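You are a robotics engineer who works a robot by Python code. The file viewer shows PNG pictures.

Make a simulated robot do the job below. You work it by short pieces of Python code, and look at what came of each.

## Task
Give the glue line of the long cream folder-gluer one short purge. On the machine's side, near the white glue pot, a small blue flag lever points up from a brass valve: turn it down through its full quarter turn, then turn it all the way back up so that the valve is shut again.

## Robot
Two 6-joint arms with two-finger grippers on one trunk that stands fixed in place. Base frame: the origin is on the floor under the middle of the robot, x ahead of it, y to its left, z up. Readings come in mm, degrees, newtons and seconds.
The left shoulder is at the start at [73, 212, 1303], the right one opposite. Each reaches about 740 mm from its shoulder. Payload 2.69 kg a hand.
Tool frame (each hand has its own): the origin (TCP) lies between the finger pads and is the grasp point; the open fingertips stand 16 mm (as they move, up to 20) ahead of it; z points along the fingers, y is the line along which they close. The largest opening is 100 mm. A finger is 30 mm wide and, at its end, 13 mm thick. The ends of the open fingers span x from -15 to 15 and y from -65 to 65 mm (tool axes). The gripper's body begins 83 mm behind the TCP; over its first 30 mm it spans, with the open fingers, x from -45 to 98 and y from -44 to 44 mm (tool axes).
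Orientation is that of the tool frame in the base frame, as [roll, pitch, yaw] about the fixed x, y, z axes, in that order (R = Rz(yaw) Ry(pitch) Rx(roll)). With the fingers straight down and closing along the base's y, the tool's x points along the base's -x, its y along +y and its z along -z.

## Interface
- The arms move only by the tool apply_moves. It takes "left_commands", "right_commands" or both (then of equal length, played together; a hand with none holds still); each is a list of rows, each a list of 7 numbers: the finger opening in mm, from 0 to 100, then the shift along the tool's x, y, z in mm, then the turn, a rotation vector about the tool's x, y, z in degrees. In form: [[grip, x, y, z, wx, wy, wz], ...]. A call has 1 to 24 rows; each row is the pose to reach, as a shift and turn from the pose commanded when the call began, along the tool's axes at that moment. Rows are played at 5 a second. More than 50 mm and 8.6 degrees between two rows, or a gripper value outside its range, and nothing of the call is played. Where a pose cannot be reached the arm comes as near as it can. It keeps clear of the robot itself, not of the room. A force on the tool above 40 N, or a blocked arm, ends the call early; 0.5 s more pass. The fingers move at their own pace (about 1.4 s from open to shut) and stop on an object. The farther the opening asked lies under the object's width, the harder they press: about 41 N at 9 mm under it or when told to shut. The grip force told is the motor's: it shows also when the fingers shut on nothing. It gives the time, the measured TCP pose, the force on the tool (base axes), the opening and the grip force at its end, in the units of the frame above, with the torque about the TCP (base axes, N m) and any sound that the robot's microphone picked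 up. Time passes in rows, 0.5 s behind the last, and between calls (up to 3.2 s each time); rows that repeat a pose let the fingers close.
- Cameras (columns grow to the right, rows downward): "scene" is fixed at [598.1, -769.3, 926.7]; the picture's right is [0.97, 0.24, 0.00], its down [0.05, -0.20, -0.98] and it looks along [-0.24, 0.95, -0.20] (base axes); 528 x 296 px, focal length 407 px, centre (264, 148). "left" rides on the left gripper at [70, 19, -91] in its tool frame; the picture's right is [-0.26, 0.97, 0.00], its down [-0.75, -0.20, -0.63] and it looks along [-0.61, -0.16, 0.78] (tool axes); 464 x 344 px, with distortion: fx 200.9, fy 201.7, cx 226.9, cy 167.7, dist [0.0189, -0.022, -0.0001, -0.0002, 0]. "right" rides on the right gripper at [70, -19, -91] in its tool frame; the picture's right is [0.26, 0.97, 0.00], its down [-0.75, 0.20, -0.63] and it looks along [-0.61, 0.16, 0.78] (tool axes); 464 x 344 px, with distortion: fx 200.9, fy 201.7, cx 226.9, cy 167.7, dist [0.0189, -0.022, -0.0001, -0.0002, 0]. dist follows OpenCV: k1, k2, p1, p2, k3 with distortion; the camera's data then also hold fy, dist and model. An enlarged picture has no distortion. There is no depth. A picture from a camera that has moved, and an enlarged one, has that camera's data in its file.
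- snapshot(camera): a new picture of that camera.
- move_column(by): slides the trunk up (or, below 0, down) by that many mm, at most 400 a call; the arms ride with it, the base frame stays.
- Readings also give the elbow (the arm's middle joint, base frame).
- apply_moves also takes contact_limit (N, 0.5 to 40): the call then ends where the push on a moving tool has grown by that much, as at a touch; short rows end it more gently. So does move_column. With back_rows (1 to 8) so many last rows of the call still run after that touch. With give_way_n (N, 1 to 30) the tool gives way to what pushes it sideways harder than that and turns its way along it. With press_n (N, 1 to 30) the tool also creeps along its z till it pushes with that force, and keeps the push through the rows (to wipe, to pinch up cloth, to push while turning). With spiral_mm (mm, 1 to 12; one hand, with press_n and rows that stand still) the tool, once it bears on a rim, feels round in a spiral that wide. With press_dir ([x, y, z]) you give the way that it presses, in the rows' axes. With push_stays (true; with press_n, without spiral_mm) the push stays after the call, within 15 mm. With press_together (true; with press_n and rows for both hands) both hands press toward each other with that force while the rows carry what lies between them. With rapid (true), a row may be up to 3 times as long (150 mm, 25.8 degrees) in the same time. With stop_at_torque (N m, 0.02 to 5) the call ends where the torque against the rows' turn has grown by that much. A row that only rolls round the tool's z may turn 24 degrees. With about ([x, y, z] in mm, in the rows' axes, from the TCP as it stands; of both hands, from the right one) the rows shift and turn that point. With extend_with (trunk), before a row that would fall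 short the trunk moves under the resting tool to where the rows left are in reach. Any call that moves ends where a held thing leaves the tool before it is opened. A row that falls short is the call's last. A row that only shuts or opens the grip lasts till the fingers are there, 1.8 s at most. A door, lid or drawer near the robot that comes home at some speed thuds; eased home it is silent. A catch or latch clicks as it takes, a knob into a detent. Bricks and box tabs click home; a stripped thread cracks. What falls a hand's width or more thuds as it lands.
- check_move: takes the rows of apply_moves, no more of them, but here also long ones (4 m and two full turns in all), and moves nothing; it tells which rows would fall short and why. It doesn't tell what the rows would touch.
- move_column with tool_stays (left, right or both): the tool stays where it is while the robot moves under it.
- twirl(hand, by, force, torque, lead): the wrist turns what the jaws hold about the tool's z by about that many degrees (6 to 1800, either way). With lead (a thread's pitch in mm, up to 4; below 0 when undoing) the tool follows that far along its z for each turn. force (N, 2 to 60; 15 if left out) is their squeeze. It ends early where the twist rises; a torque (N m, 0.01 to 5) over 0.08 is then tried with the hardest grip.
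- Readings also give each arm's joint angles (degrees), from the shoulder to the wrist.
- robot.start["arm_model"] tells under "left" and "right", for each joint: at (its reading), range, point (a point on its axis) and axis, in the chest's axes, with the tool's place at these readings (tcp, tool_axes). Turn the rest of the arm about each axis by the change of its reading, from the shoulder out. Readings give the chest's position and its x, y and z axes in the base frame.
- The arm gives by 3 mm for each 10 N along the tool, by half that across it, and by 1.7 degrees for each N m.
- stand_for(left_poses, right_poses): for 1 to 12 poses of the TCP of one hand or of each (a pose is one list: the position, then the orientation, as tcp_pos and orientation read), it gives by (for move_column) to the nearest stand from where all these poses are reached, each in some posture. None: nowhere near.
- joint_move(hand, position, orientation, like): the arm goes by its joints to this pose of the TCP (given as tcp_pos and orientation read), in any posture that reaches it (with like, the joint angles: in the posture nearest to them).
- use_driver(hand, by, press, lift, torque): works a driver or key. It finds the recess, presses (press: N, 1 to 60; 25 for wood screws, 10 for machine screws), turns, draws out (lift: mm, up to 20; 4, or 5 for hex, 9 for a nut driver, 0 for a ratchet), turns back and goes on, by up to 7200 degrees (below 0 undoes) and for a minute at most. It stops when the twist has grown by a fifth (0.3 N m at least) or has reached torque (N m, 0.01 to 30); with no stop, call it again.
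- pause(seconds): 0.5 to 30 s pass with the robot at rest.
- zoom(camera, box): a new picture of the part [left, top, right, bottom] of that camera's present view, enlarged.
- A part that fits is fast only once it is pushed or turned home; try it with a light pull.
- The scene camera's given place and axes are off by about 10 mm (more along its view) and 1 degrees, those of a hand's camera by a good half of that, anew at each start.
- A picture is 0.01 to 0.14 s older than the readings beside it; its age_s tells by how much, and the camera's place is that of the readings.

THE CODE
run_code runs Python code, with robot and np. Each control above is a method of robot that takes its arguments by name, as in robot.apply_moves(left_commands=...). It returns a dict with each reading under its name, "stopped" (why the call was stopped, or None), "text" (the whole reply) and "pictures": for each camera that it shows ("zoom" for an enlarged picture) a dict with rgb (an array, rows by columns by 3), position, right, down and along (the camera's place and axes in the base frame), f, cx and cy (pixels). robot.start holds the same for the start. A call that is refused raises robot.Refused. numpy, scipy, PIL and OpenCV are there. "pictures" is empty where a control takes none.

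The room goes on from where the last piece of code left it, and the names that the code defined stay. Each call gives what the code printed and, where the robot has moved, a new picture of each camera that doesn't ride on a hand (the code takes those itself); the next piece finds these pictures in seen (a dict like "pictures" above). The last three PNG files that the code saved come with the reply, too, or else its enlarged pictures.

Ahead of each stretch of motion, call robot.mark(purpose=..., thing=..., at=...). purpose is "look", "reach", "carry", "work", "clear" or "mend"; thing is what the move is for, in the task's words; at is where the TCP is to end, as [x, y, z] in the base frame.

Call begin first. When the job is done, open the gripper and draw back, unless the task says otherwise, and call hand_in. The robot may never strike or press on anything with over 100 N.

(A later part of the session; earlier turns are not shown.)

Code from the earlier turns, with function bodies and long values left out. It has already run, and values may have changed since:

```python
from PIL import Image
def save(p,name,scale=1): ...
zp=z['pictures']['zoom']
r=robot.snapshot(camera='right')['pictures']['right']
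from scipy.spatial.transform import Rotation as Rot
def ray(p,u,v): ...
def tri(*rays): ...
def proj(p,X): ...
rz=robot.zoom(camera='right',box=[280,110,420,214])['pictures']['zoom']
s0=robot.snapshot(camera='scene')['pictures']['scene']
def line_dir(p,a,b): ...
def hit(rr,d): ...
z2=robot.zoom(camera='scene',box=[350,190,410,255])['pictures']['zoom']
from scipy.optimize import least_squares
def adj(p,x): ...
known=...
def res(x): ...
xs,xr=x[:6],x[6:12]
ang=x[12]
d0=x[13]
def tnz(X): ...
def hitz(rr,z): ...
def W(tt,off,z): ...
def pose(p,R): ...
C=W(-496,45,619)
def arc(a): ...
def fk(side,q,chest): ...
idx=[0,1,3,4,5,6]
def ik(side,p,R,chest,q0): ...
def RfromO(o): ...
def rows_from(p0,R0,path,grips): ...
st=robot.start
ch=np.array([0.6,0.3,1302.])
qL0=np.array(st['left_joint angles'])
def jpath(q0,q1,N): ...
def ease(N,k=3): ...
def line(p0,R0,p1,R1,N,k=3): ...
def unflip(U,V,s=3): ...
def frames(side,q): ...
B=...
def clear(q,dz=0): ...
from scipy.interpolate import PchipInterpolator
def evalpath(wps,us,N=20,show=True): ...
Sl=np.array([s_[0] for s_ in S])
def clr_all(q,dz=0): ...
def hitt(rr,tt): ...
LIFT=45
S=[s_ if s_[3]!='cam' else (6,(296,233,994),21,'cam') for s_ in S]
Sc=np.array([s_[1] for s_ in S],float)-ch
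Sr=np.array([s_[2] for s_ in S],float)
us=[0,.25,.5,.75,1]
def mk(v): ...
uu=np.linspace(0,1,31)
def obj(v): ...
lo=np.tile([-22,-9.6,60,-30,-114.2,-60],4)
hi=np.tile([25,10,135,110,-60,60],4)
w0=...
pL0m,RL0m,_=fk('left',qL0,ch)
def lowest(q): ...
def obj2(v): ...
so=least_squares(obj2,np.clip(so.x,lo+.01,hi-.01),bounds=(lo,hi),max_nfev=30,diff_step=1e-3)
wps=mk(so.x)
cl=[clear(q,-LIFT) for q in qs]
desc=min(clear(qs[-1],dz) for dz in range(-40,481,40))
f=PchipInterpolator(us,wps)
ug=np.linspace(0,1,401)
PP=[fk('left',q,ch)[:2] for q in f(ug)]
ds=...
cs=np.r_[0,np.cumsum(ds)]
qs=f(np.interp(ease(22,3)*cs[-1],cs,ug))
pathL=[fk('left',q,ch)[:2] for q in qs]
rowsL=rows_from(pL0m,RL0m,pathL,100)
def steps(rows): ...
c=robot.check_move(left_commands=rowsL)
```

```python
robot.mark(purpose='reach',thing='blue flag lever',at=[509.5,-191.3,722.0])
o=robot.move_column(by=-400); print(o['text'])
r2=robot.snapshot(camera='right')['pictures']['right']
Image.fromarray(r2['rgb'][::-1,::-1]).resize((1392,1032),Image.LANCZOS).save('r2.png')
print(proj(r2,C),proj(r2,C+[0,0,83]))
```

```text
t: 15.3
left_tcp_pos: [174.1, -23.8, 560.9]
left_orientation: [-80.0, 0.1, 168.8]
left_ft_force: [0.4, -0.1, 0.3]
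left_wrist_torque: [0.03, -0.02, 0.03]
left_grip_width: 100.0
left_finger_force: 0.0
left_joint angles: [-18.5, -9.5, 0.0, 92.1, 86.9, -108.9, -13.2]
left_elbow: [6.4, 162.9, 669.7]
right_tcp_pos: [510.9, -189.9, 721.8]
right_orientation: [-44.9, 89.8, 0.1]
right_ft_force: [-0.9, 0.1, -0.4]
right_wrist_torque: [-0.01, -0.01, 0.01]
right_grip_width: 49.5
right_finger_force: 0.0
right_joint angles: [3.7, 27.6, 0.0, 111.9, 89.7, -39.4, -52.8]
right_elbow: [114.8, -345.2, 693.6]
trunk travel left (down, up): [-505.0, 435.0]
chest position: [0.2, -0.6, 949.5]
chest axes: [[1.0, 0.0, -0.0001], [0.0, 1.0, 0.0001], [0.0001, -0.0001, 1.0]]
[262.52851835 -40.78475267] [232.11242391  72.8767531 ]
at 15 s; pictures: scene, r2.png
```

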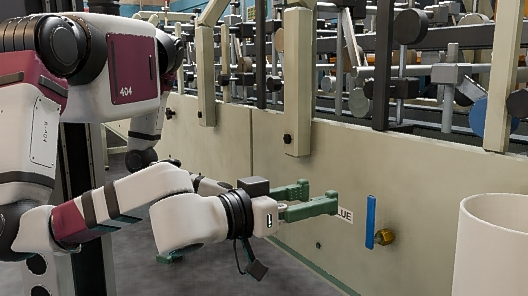

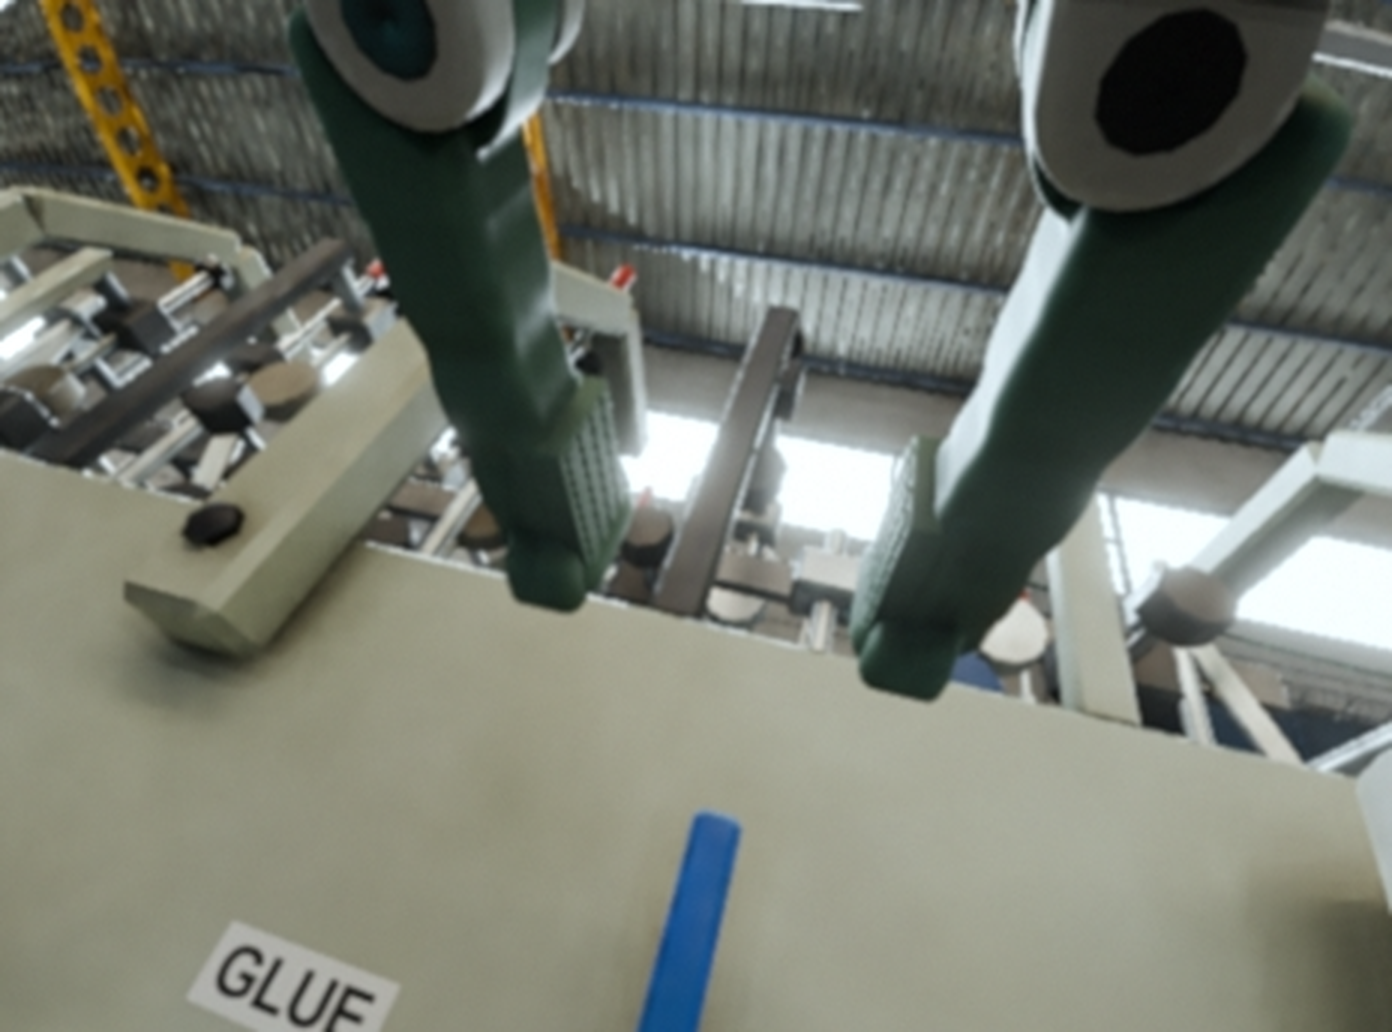

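```python
o2=o
r2a=robot.zoom(camera='right',box=[180,0,290,82])['pictures']['zoom']; save(r2a,'r2a.png',2)
r2b=robot.zoom(camera='right',box=[310,0,430,90])['pictures']['zoom']; save(r2b,'r2b.png',2)
s2a=robot.zoom(camera='scene',box=[270,170,410,250])['pictures']['zoom']; save(s2a,'s2a.png',2)
l3=robot.snapshot(camera='left')['pictures']['left']; print('left cam',proj(l3,C))
pR=np.array(o['right_tcp_pos']);RR=RfromO(o['right_orientation'])
for sg in (-1,1):
    path=[(arc(sg*a)[0],arc(sg*a)[1]) for a in (0,30,60,95)]
    print(robot.check_move(right_commands=rows_from(pR,RR,path,50))['text'])
```

```text
left cam [256.42754792 336.84312808]
right hand would fall short: row 4 (row 4: joint 6 at its end (1 is at the shoulder); short by 3.0 mm and 2.0 degrees; another posture of the arm reaches the last pose; with extend_with the robot looks for a place from which the rows are in reach)
every row is in reach
at 15 s; pictures: scene, r2a.png, r2b.png, s2a.png
```

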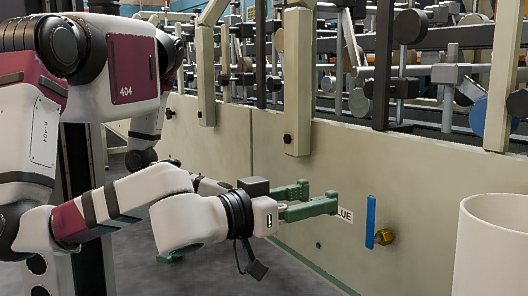

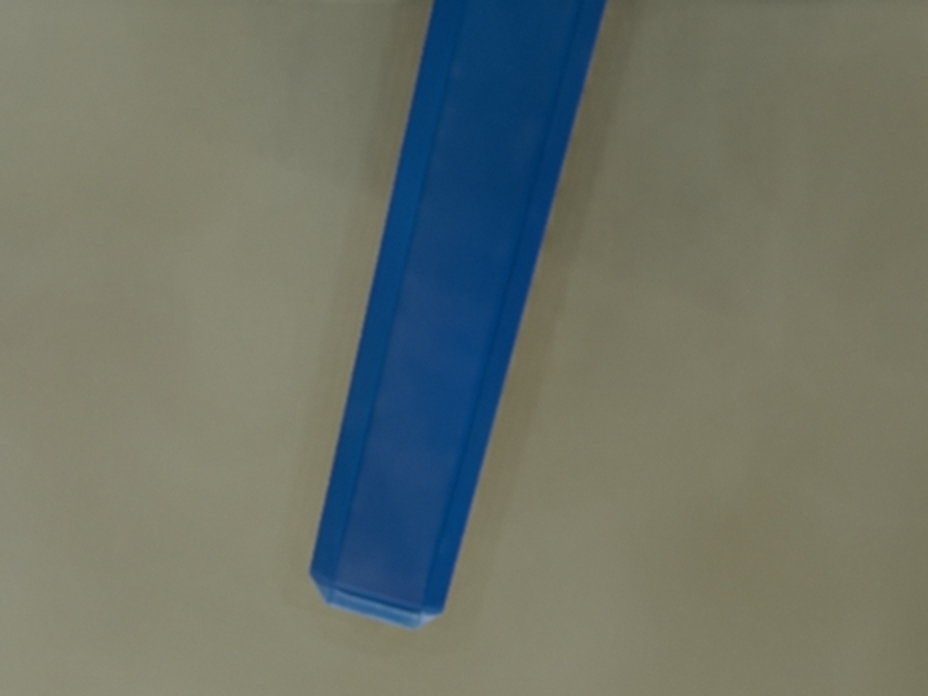

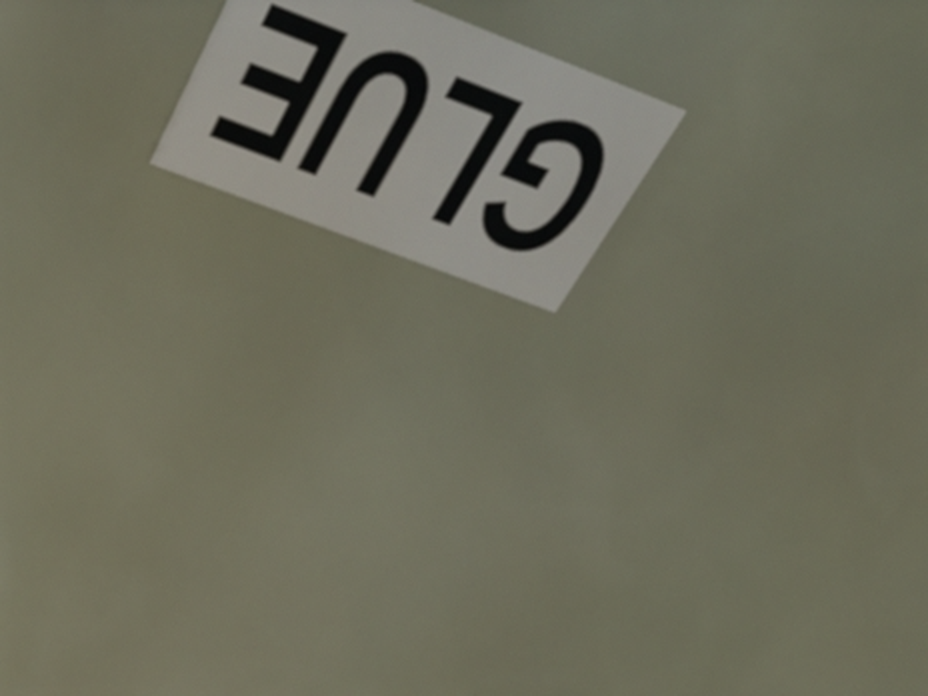

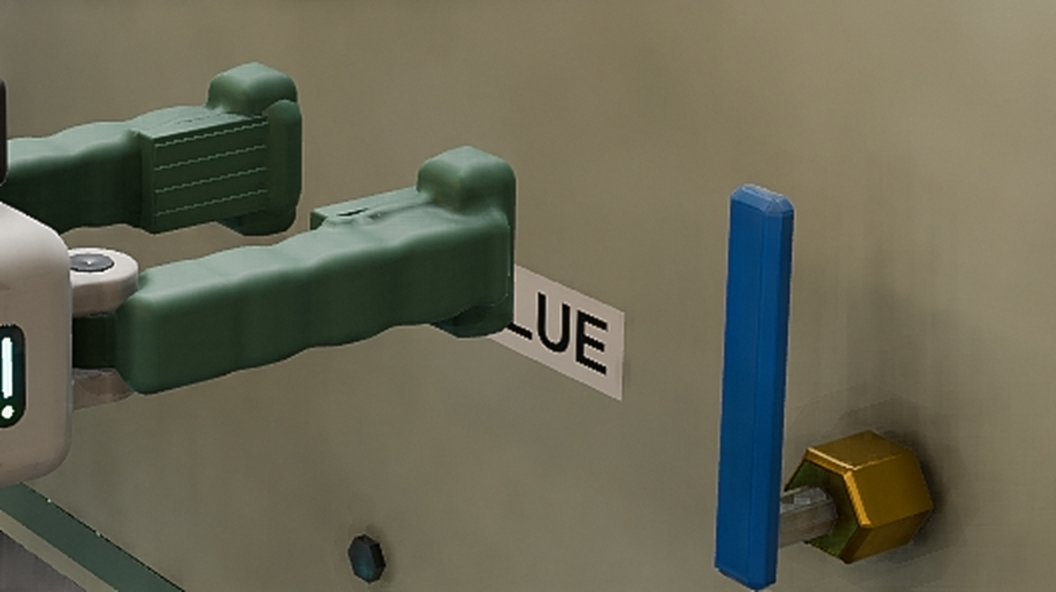

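```python
robot.mark(purpose='reach',thing='blue flag lever',at=[511,-190,667.0])
o=robot.move_column(by=-55); print(o['text']); o3=o
r3=robot.snapshot(camera='right')['pictures']['right']
Image.fromarray(r3['rgb'][::-1,::-1]).resize((1392,1032),Image.LANCZOS).save('r3.png')
r3a=robot.zoom(camera='right',box=[140,0,330,142])['pictures']['zoom']; save(r3a,'r3a.png',2)
r3b=robot.zoom(camera='right',box=[290,10,430,115])['pictures']['zoom']; save(r3b,'r3b.png',2)
s3a=robot.zoom(camera='scene',box=[270,185,410,265])['pictures']['zoom']
```

```text
t: 16.5
left_tcp_pos: [173.5, -22.9, 507.5]
left_orientation: [-79.9, 0.1, 168.8]
left_ft_force: [-0.1, 0.1, -0.6]
left_wrist_torque: [-0.01, -0.01, -0.01]
left_grip_width: 100.0
left_finger_force: 0.2
left_joint angles: [-18.7, -9.6, 0.0, 92.7, 86.9, -109.0, -12.8]
left_elbow: [8.2, 162.0, 614.1]
right_tcp_pos: [510.9, -190.2, 666.5]
right_orientation: [-43.1, 89.7, 2.1]
right_ft_force: [0.1, 0.2, 0.1]
right_wrist_torque: [-0.05, 0.01, -0.01]
right_grip_width: 49.5
right_finger_force: 0.2
right_joint angles: [3.6, 27.7, 0.0, 112.4, 89.4, -39.3, -52.2]
right_elbow: [115.3, -346.9, 639.0]
trunk travel left (down, up): [-450.0, 490.0]
chest position: [-0.3, -0.5, 893.1]
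chest axes: [[1.0, 0.0, 0.0001], [0.0, 1.0, 0.0], [-0.0001, 0.0, 1.0]]
at 17 s; pictures: scene, r3.png, r3a.png, r3b.png
```

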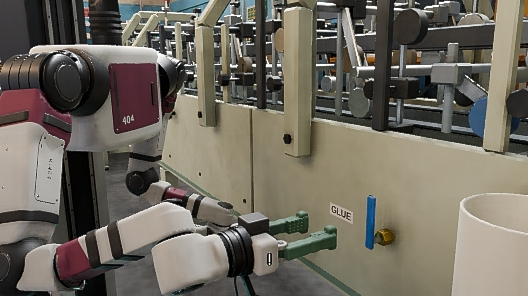

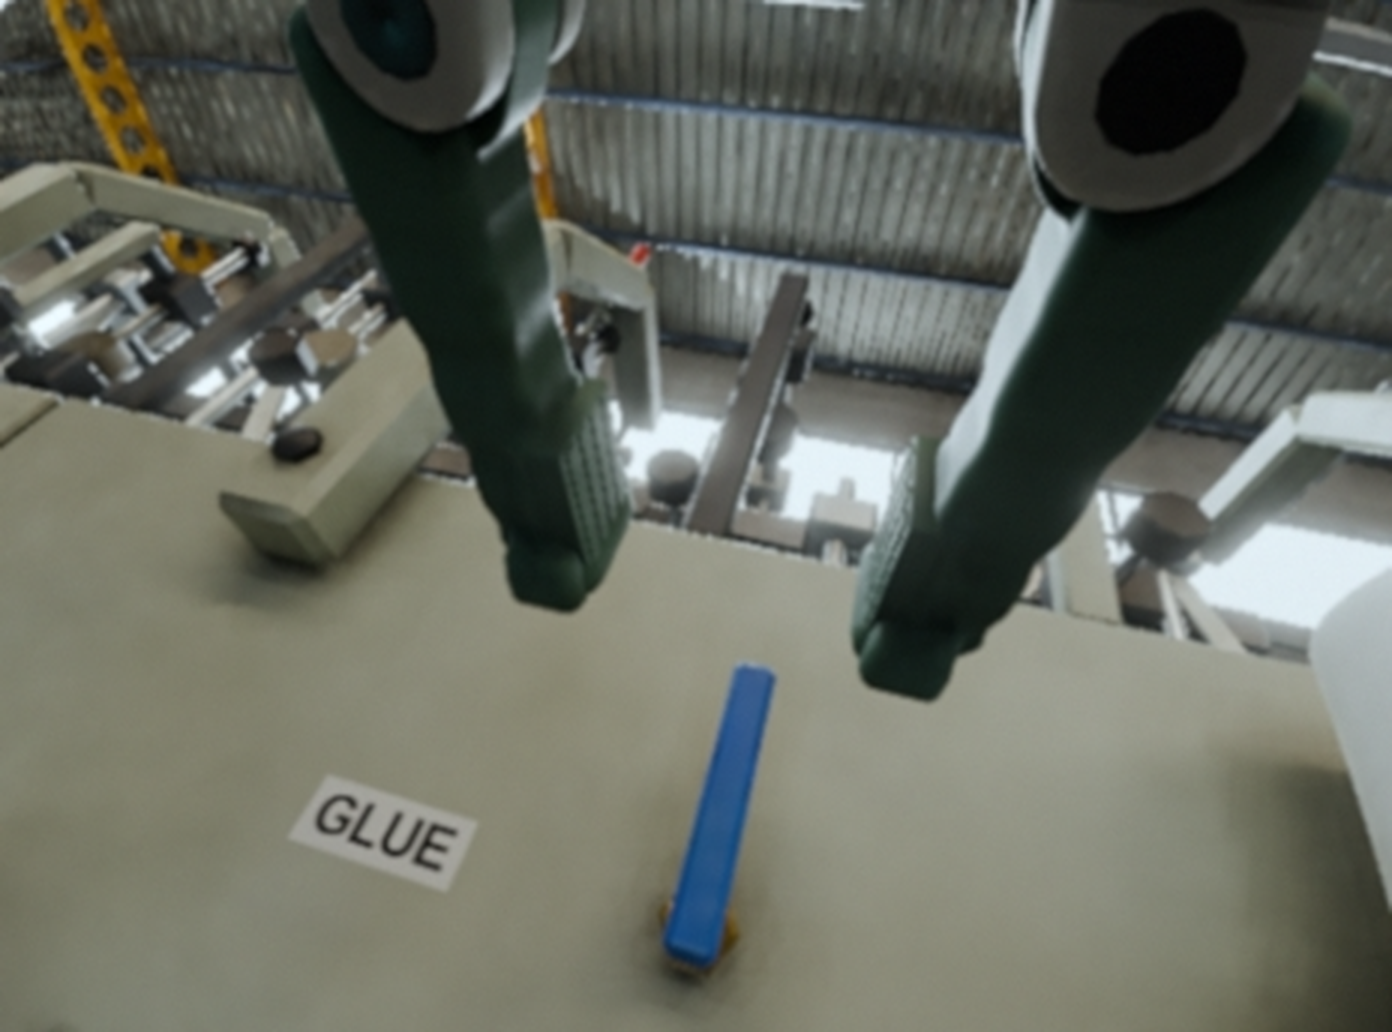

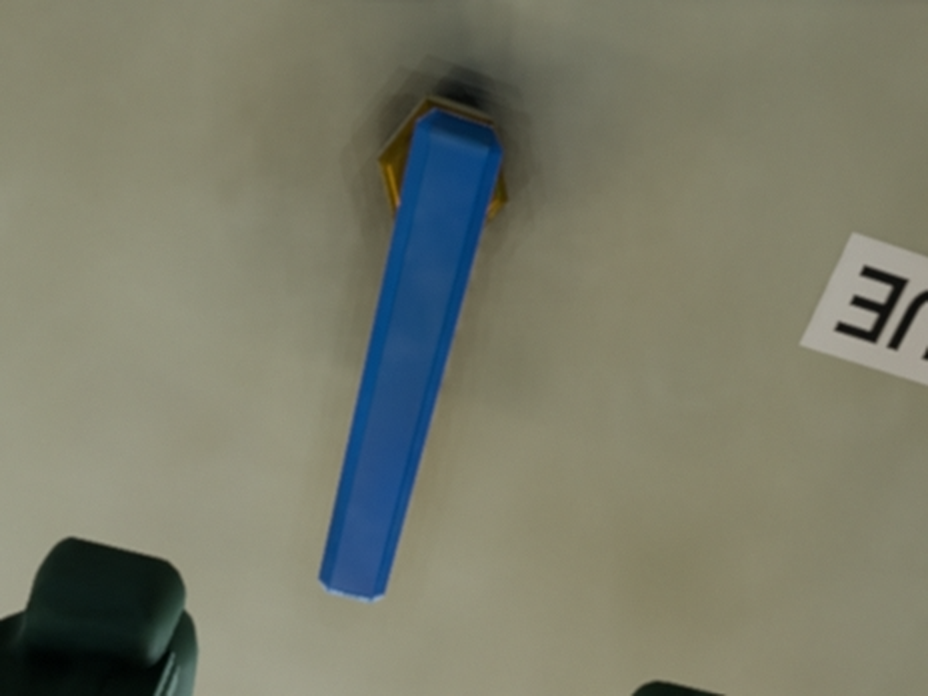

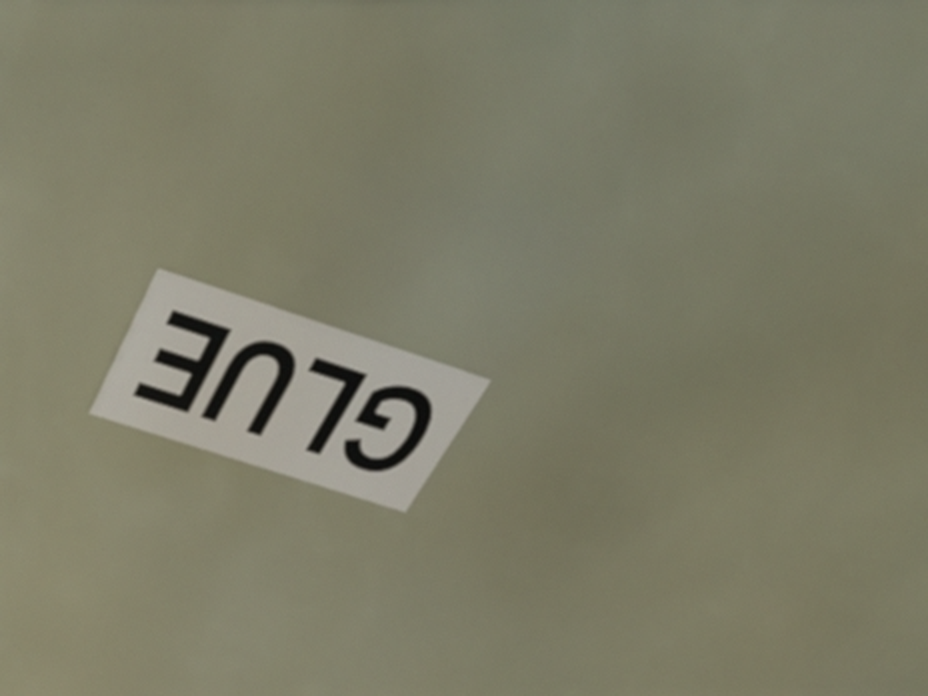

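```python
o1={'right_tcp_pos':st['right_tcp_pos'],'right_orientation':st['right_orientation']}
def adjT(p,oo,x):
    Rt=RfromO(oo['right_orientation']); return adj(p,np.r_[Rt@x[:3],Rt@x[3:6]])
lab={'TL':[(zp,None,(278,168)),(rz,o1,(667,445)),(r2b,o2,(556,313)),(r3b,o3,(406,513))],
     'TR':[(zp,None,(422,231)),(rz,o1,(457,516)),(r2b,o2,(149,162)),(r3b,o3,(89,413))],
     'BR':[(zp,None,(420,306)),(rz,o1,(426,469)),(r3b,o3,(158,268))],
     'BL':[(zp,None,(276,238)),(rz,o1,(628,400)),(r2b,o2,(687,111)),(r3b,o3,(491,380))]}
names=['a','d','lt0','lt1','lz0','lz1','st','sz','tc','zc','of','ztop','zbot','fx','fy','fz','oh']
v0=np.r_[xs,np.zeros(6),ang,d0,-337,-410,600,625,-300,510,-496,619,49,700,611,15,32,12,21]
def unpack(v): return v[:6],v[6:12],dict(zip(names,v[12:]))
def res2(v,detail=False):
    xs_,xh,m=unpack(v); out=list(xs_[:3]/8)+list(xs_[3:]/0.7)+list(xh[:3]/4)+list(xh[3:]/0.5)
    tt=np.array([np.cos(m['a']),np.sin(m['a']),0]); nn=np.array([np.sin(m['a']),-np.cos(m['a']),0])
    Wm=lambda a_,b_,c_: tt*a_+nn*(m['d']-b_)+np.array([0,0,c_])
    cam=lambda p,oo: adj(p,xs_) if oo is None else adjT(p,oo,xh)
    def ob(X,p,oo,uv,sg=1.5,nm=''):
        e=proj(cam(p,oo),X)*2-np.array(uv)
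        if detail: print(nm,e.round(1))
        out.extend(e/sg)
    LC={'TL':Wm(m['lt0'],0,m['lz1']),'TR':Wm(m['lt1'],0,m['lz1']),'BR':Wm(m['lt1'],0,m['lz0']),'BL':Wm(m['lt0'],0,m['lz0'])}
    for k,L in lab.items():
        for p,oo,uv in L: ob(LC[k],p,oo,uv,3,k)
    ob(Wm(m['st'],2,m['sz']),zp,None,(205,439),3,'screw'); ob(Wm(m['st'],2,m['sz']),rz,o1,(600,227),3,'screw')
    top=Wm(m['tc'],m['of'],m['ztop']); bot=Wm(m['tc'],m['of'],m['zbot'])
    ob(top,r2a,o2,(379,598),3,'top'); ob(top,r3a,o3,(352,587),3,'top'); ob(top,z2,None,(436,73),3,'top')
    ob(bot,r3a,o3,(460,136),3,'bot'); ob(bot,z2,None,(418,524),3,'bot')
    hx=Wm(m['tc'],m['oh'],m['zc']); ob(hx,z2,None,(528,448),3,'hex'); ob(hx,r3a,o3,(444,178),4,'hex'); ob(Wm(m['tc'],0,m['zc']),z2,None,(602,425),6,'hexback')
    # finger knob top centres in the scene camera
    for oo,p,uvs in [(o2,s2a,((255,72),(468,156)))]:
        Rt=RfromO(oo['right_orientation']); pt=np.array(oo['right_tcp_pos'])
        ob(pt+Rt@[-m['fx'],m['fy'],m['fz']],p,None,uvs[0],4,'fing'); ob(pt+Rt@[-m['fx'],-m['fy'],m['fz']],p,None,uvs[1],4,'fing')
    out+=[(m['fx']-15)/1,(m['fy']-32)/2,(m['fz']-12)/2]
    for X,p,uv in known: ob(X,p,None,np.array(uv)*2,8,'known')
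    for p,oo,u,w in [(s0,None,(940/3,355/3),(1584/3,466/3)),(s0,None,(480/3,487/3),(1080/3,884/3)),(rz,o1,(0,385/2),(928/2,10/2)),(r,o1,(330/2,612/2),(928/2,474/2)),(r,o1,(214/2,470/2),(928/2,178/2)),(r3,o3,unflip(0,385),unflip(1310,663))]:
        out.append((line_dir(cam(p,oo),u,w)[1]-np.degrees(m['a']))/0.4)
    return np.array(out)
so2=least_squares(res2,v0); xs2,xh,m=unpack(so2.x); print(so2.cost,xs2.round(2),xh.round(2),{k:round(float(x_),1) for k,x_ in m.items()},np.degrees(m['a']))
_=res2(so2.x,True)
```

```text
24.94484113526845 [ -2.85 -16.14  -3.84  -0.26   0.87   0.33] [ 6.46  7.35  2.54  0.23 -0.3   0.1 ] {'a': 2.4, 'd': 409.1, 'lt0': -324.7, 'lt1': -397.4, 'lz0': 601.5, 'lz1': 627.3, 'st': -289.6, 'sz': 513.0, 'tc': -495.9, 'zc': 613.1, 'of': 54.4, 'ztop': 696.4, 'zbot': 603.9, 'fx': 15.2, 'fy': 35.4, 'fz': 13.6, 'oh': 25.5} 134.89740963976791
TL [-2.1  0.8]
TL [ 2.4 -0.1]
TL [-0.9 -2.1]
TL [-1.1  0.3]
TR [-1.1  0.9]
TR [-2.4  0.5]
TR [0.8 0. ]
TR [-0.1  2.2]
BR [-1.4  1.4]
BR [-2.2  0.6]
BR [-0.1  2.2]
BL [-1.3  1.4]
BL [ 0.5 -1.2]
BL [-0.1 -1.5]
BL [-0.1  1.6]
screw [0.  0.3]
screw [0.3 0.4]
top [ 0.2 -4.6]
top [0.2 3.8]
top [-0.4 -5.4]
bot [1.7 2.7]
bot [-0.3  3. ]
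hex [-0.1  0.3]
hex [ 1.4 -1.8]
hexback [18.5 -5.9]
fing [1.1 1.3]
fing [-2.6 -0.6]
known [10.2  1. ]
known [-9.6  0.9]
known [-1.3  7.7]
at 17 s; pictures: none, as the robot has not moved
```

```python
r3c=robot.zoom(camera='right',box=[135,85,315,220])['pictures']['zoom']; save(r3c,'r3c.png',2)
save(s3a,'s3a.png',2)
Rt=RfromO(o3['right_orientation']); pt=np.array(o3['right_tcp_pos'])
for nm,c_ in (('nominal',r3c),('fit',adjT(r3c,o3,xh))):
    print(nm)
    for X in ([10,24.75,-15],[10,-24.75,-15],[10,24.75,10],[10,-24.75,10],[15,24.75,19],[15,-24.75,19],[15,39,19],[15,-39,19]):
        print(X,(proj(c_,pt+Rt@X)*2).round(0))
```

```text
nominal
[10, 24.75, -15] [729. 491.]
[10, -24.75, -15] [233. 388.]
[10, 24.75, 10] [689. 348.]
[10, -24.75, 10] [273. 253.]
[15, 24.75, 19] [693. 274.]
[15, -24.75, 19] [291. 177.]
[15, 39, 19] [799. 299.]
[15, -39, 19] [166. 147.]
fit
[10, 24.75, -15] [645. 536.]
[10, -24.75, -15] [147. 437.]
[10, 24.75, 10] [620. 386.]
[10, -24.75, 10] [202. 294.]
[15, 24.75, 19] [626. 311.]
[15, -24.75, 19] [223. 217.]
[15, 39, 19] [733. 336.]
[15, -39, 19] [ 97. 188.]
at 17 s; pictures: r3c.png, s3a.png
```

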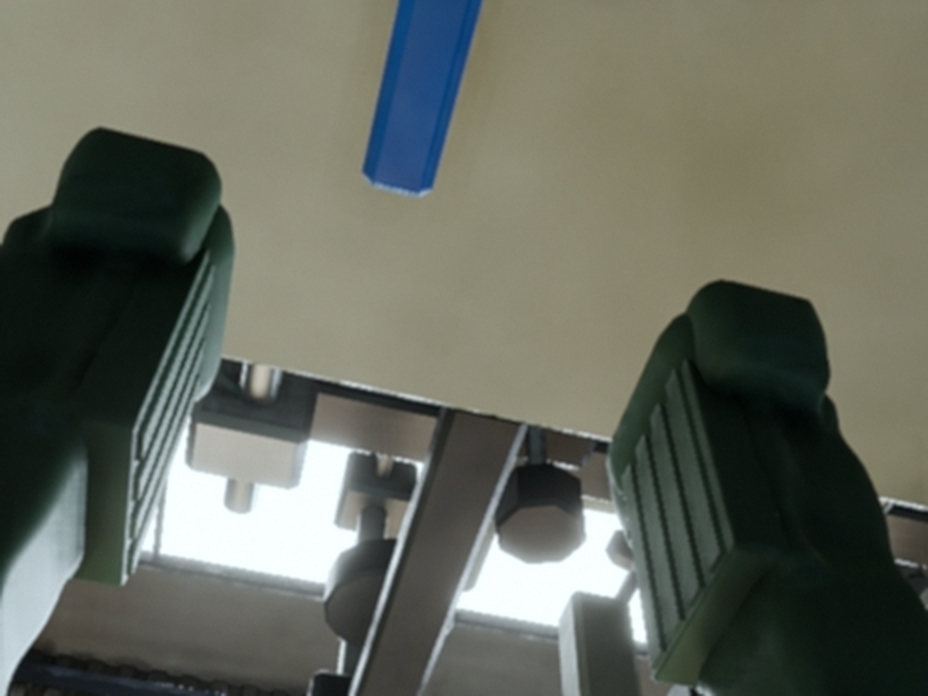

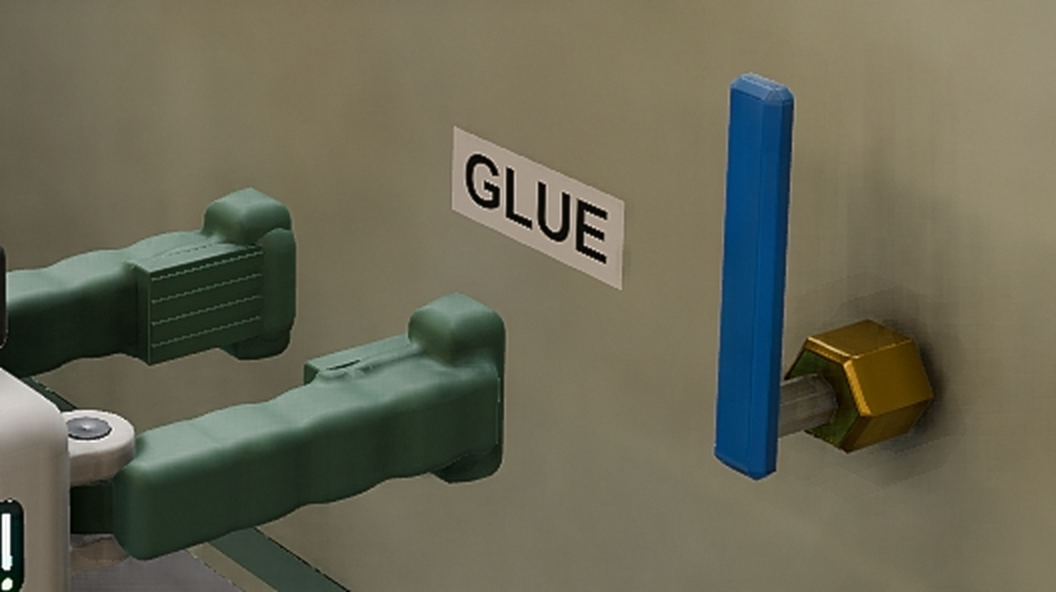

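```python
names2=names+['w','zr','zf','g']
def unpack(v): return v[:6],v[6:12],dict(zip(names2,v[12:]))
def res3(v,detail=False):
    out=list(res2(v,detail)); xs_,xh,m=unpack(v)
    cam=lambda p,oo: adj(p,xs_) if oo is None else adjT(p,oo,xh)
    def ob(Xt,oo,p,hand,uv,sg):
        X=np.array(oo['right_tcp_pos'])+RfromO(oo['right_orientation'])@np.array(Xt)
        e=proj(cam(p,oo if hand else None),X)*2-np.array(uv)
        if detail: print('pad',e.round(1))
        out.extend(e/sg)
    w,g,zr,zf=m['w'],m['g'],m['zr'],m['zf']
    for Xt,uv in [((w,-g,zr),(133,432)),((-w,-g,zr),(123,585)),((w,g,zr),(735,545)),((-w,g,zr),(657,680)),((w,-g,zf),(208,252)),((w,g,zf),(688,358))]: ob(Xt,o3,r3c,True,uv,3)
    for Xt,uv in [((-w,g,zr),(149,271)),((w,g,zr),(149,362)),((-w,-g,zr),(305,360))]: ob(Xt,o3,s3a,False,uv,3)
    for Xt,uv in [((-w,g,zr),(151,141)),((w,g,zr),(151,232)),((-w,-g,zr),(311,211))]: ob(Xt,o2,s2a,False,uv,3)
    out.append((g-24.75)/0.7)
    return np.array(out)
so3=least_squares(res3,np.r_[so2.x,9,-15,10,24.75]); xs2,xh,m=unpack(so3.x); print(so3.cost,xs2.round(2),xh.round(2),{k:round(float(x_),1) for k,x_ in m.items()},np.degrees(m['a']))
_=res3(so3.x,True)
cov=np.linalg.inv(so3.jac.T@so3.jac); print(dict(zip(names2,np.sqrt(np.diag(cov))[12:].round(1))))
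```

```text
47.04044604199673 [ -5.04 -15.7   -3.54  -0.12   0.71   0.21] [ 1.09  3.57  2.79 -0.03 -0.17 -0.12] {'a': 2.4, 'd': 407.3, 'lt0': -327.7, 'lt1': -400.1, 'lz0': 605.7, 'lz1': 631.5, 'st': -292.9, 'sz': 518.1, 'tc': -497.9, 'zc': 617.5, 'of': 54.5, 'ztop': 700.3, 'zbot': 608.4, 'fx': 16.6, 'fy': 35.2, 'fz': 13.3, 'oh': 25.7, 'w': 10.3, 'zr': -19.9, 'zf': 10.7, 'g': 27.9} 134.77701841987383
TL [-1.7  0.9]
TL [ 3.8 -0.1]
TL [-0.9 -2. ]
TL [-2.9  2.1]
TR [-0.4  1.2]
TR [-1.5  0.6]
TR [ 2.3 -2.3]
TR [-1.   3.1]
BR [-1.   2.1]
BR [-1.9  0.5]
BR [-0.3  2.3]
BL [-1.2  1.9]
BL [ 1.2 -1.5]
BL [ 0.8 -2.1]
BL [-1.4  3. ]
screw [-0.6  0.3]
screw [-0.   0.6]
top [ 0.7 -6.3]
top [-1.4  6.2]
top [ 0.3 -6.4]
bot [2.5 2.5]
bot [-1.   2.5]
hex [-0.1  0.2]
hex [ 0.9 -2.1]
hexback [19.8 -5.9]
fing [1.8 3.8]
fing [-2.   1.9]
known [14.1  5. ]
known [-6.8  5.2]
known [-1.4 12.5]
pad [ 3.3 -2.5]
pad [0.2 1.2]
pad [0.2 3.1]
pad [-1.5 -1.5]
pad [-0.5 -1.1]
pad [-3.5  1.7]
pad [-0.   2.5]
pad [0.5 1.2]
pad [1.5 2. ]
pad [-1.5 -3.9]
pad [-1.2 -2.1]
pad [-1.9 -3. ]
{'a': np.float64(0.0), 'd': np.float64(1.7), 'lt0': np.float64(2.0), 'lt1': np.float64(1.7), 'lz0': np.float64(0.6), 'lz1': np.float64(0.6), 'st': np.float64(2.4), 'sz': np.float64(1.4), 'tc': np.float64(1.4), 'zc': np.float64(0.7), 'of': np.float64(1.0), 'ztop': np.float64(0.5), 'zbot': np.float64(0.6), 'fx': np.float64(0.6), 'fy': np.float64(0.8), 'fz': np.float64(1.0), 'oh': np.float64(1.1), 'w': np.float64(0.2), 'zr': np.float64(0.9), 'zf': np.float64(1.1), 'g': np.float64(0.2)}
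at 17 s; pictures: none, as the robot has not moved
```

```python
def res4(v):
    out=res3(v); out[-1]*=0.2; return out
so4=least_squares(res4,so3.x); xs2,xh,m=unpack(so4.x); print(so4.cost,xs2.round(2),xh.round(2),{k:round(float(x_),1) for k,x_ in m.items()},np.degrees(m['a']))
ang=m['a']; d0=m['d']
t=np.array([np.cos(ang),np.sin(ang),0]); n=np.array([np.sin(ang),-np.cos(ang),0])
Rg=np.column_stack([[0,0,-1],t,n])
C=W(m['tc'],m['of']-5.5,m['zc']); rad=58
pg,_R=arc(0); print(C,pg)
pR=np.array(o3['right_tcp_pos']);RR=RfromO(o3['right_orientation'])
path,s=line(pR,RR,pg,Rg,10,4)
rows=rows_from(pR,RR,path,49.5-13.5*s); print(steps(rows))
c=robot.check_move(right_commands=rows); print(c['text'])
if c['text'].startswith('every row'):
    robot.mark(purpose='reach',thing='blue flag lever',at=[float(v) for v in pg])
    o=robot.apply_moves(right_commands=rows); print(o['text']); o4=o
    r4=robot.snapshot(camera='right')['pictures']['right']
    Image.fromarray(r4['rgb'][::-1,::-1]).resize((928,688),Image.LANCZOS).save('r4.png')
    r4a=robot.zoom(camera='right',box=[125,50,345,215])['pictures']['zoom']; save(r4a,'r4a.png',2)
    s4a=robot.zoom(camera='scene',box=[310,185,420,255])['pictures']['zoom']; save(s4a,'s4a.png',2)
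```

```text
36.37393098110873 [ -4.17 -16.39  -2.57  -0.18   0.75   0.23] [ 2.02  3.45  2.69 -0.01 -0.27 -0.09] {'a': 2.4, 'd': 407.4, 'lt0': -328.0, 'lt1': -400.4, 'lz0': 605.3, 'lz1': 631.1, 'st': -293.3, 'sz': 517.7, 'tc': -498.4, 'zc': 617.2, 'of': 54.5, 'ztop': 700.0, 'zbot': 608.0, 'fx': 16.7, 'fy': 35.3, 'fz': 13.9, 'oh': 25.7, 'w': 10.4, 'zr': -19.4, 'zf': 11.7, 'g': 28.2} 134.84307120809288
[ 605.62031444 -100.63794236  617.1560558 ] [ 605.62031444 -100.63794236  675.1560558 ]
(np.float64(18.663632342487936), np.float64(0.06660849235465092))
every row is in reach
t: 19.0
left_tcp_pos: [173.6, -22.9, 507.1]
left_orientation: [-80.0, 0.1, 168.8]
left_ft_force: [0.1, 0.4, 0.2]
left_wrist_torque: [0.02, 0.0, -0.01]
left_grip_width: 100.0
left_finger_force: 0.2
left_joint angles: [-18.6, -9.6, 0.0, 92.6, 86.9, -109.0, -12.9]
left_elbow: [8.2, 162.0, 614.1]
right_tcp_pos: [605.6, -101.0, 673.9]
right_orientation: [137.3, 89.6, -178.1]
right_ft_force: [-1.1, 0.0, -0.2]
right_wrist_torque: [0.03, 0.0, 0.0]
right_grip_width: 35.7
right_finger_force: 0.1
right_joint angles: [22.5, 8.4, 0.0, 94.6, 69.3, -44.0, -50.3]
right_elbow: [209.5, -246.2, 639.9]
right joints allow a turn about the tool's z of: [220.0, -120.0]
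trunk travel left (down, up): [-450.0, 490.0]
chest position: [-0.3, -0.6, 893.1]
chest axes: [[1.0, 0.0, 0.0], [0.0, 1.0, 0.0001], [0.0, -0.0001, 1.0]]
at 19 s; pictures: scene, r4.png, r4a.png, s4a.png
```

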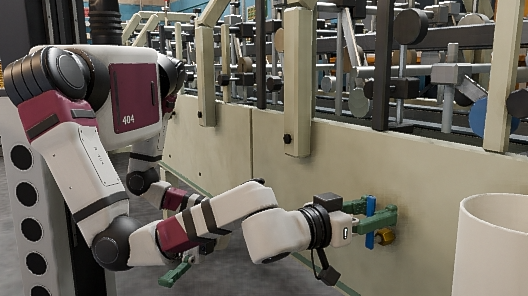

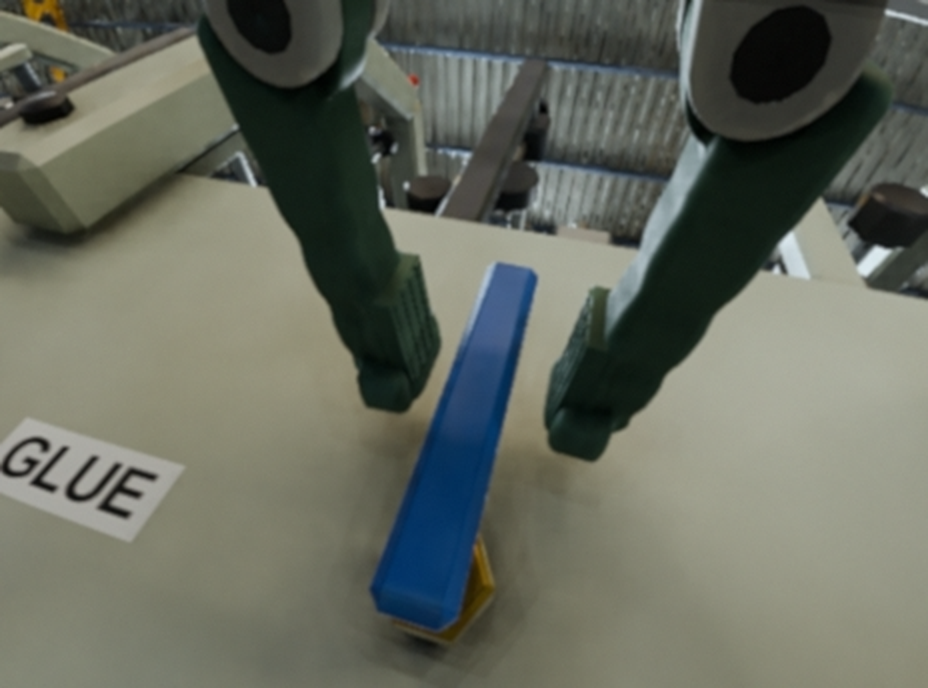

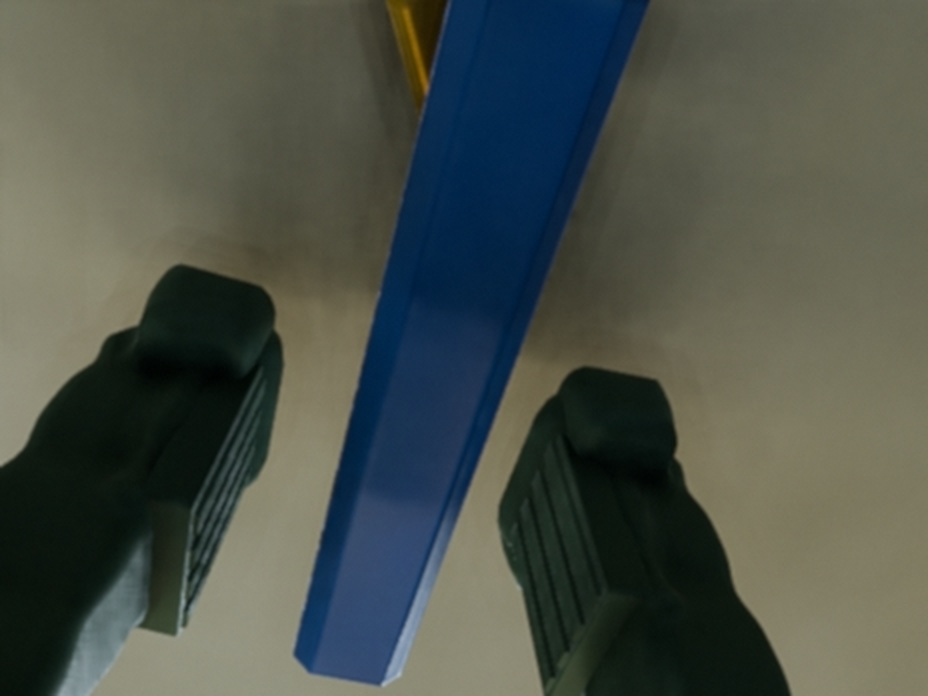

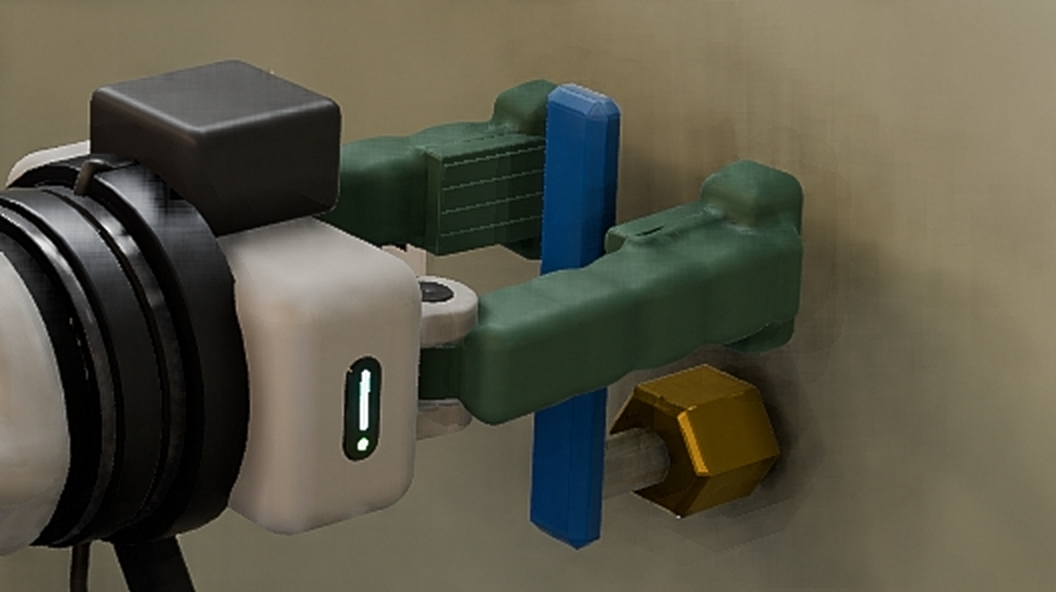

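```python
r4b=robot.zoom(camera='right',box=[195,0,325,97])['pictures']['zoom']; save(r4b,'r4b.png',2)
r4c=robot.zoom(camera='right',box=[344,55,464,145])['pictures']['zoom']; save(r4c,'r4c.png',2)
print((proj(adjT(r4b,o4,xh),W(m['tc'],m['of'],m['zbot']))*2).round(0),(proj(adjT(r4a,o4,xh),W(m['tc'],m['of'],m['ztop']))*2).round(0),(proj(adjT(r4b,o4,xh),W(m['tc'],m['oh'],m['zc']))*2).round(0))
z6=robot.zoom(camera='scene',box=[355,220,405,250])['pictures']['zoom']; save(z6,'z6.png',2)
```

```text
[487. 306.] [361. 656.] [384. 394.]
at 19 s; pictures: r4b.png, r4c.png, z6.png
```

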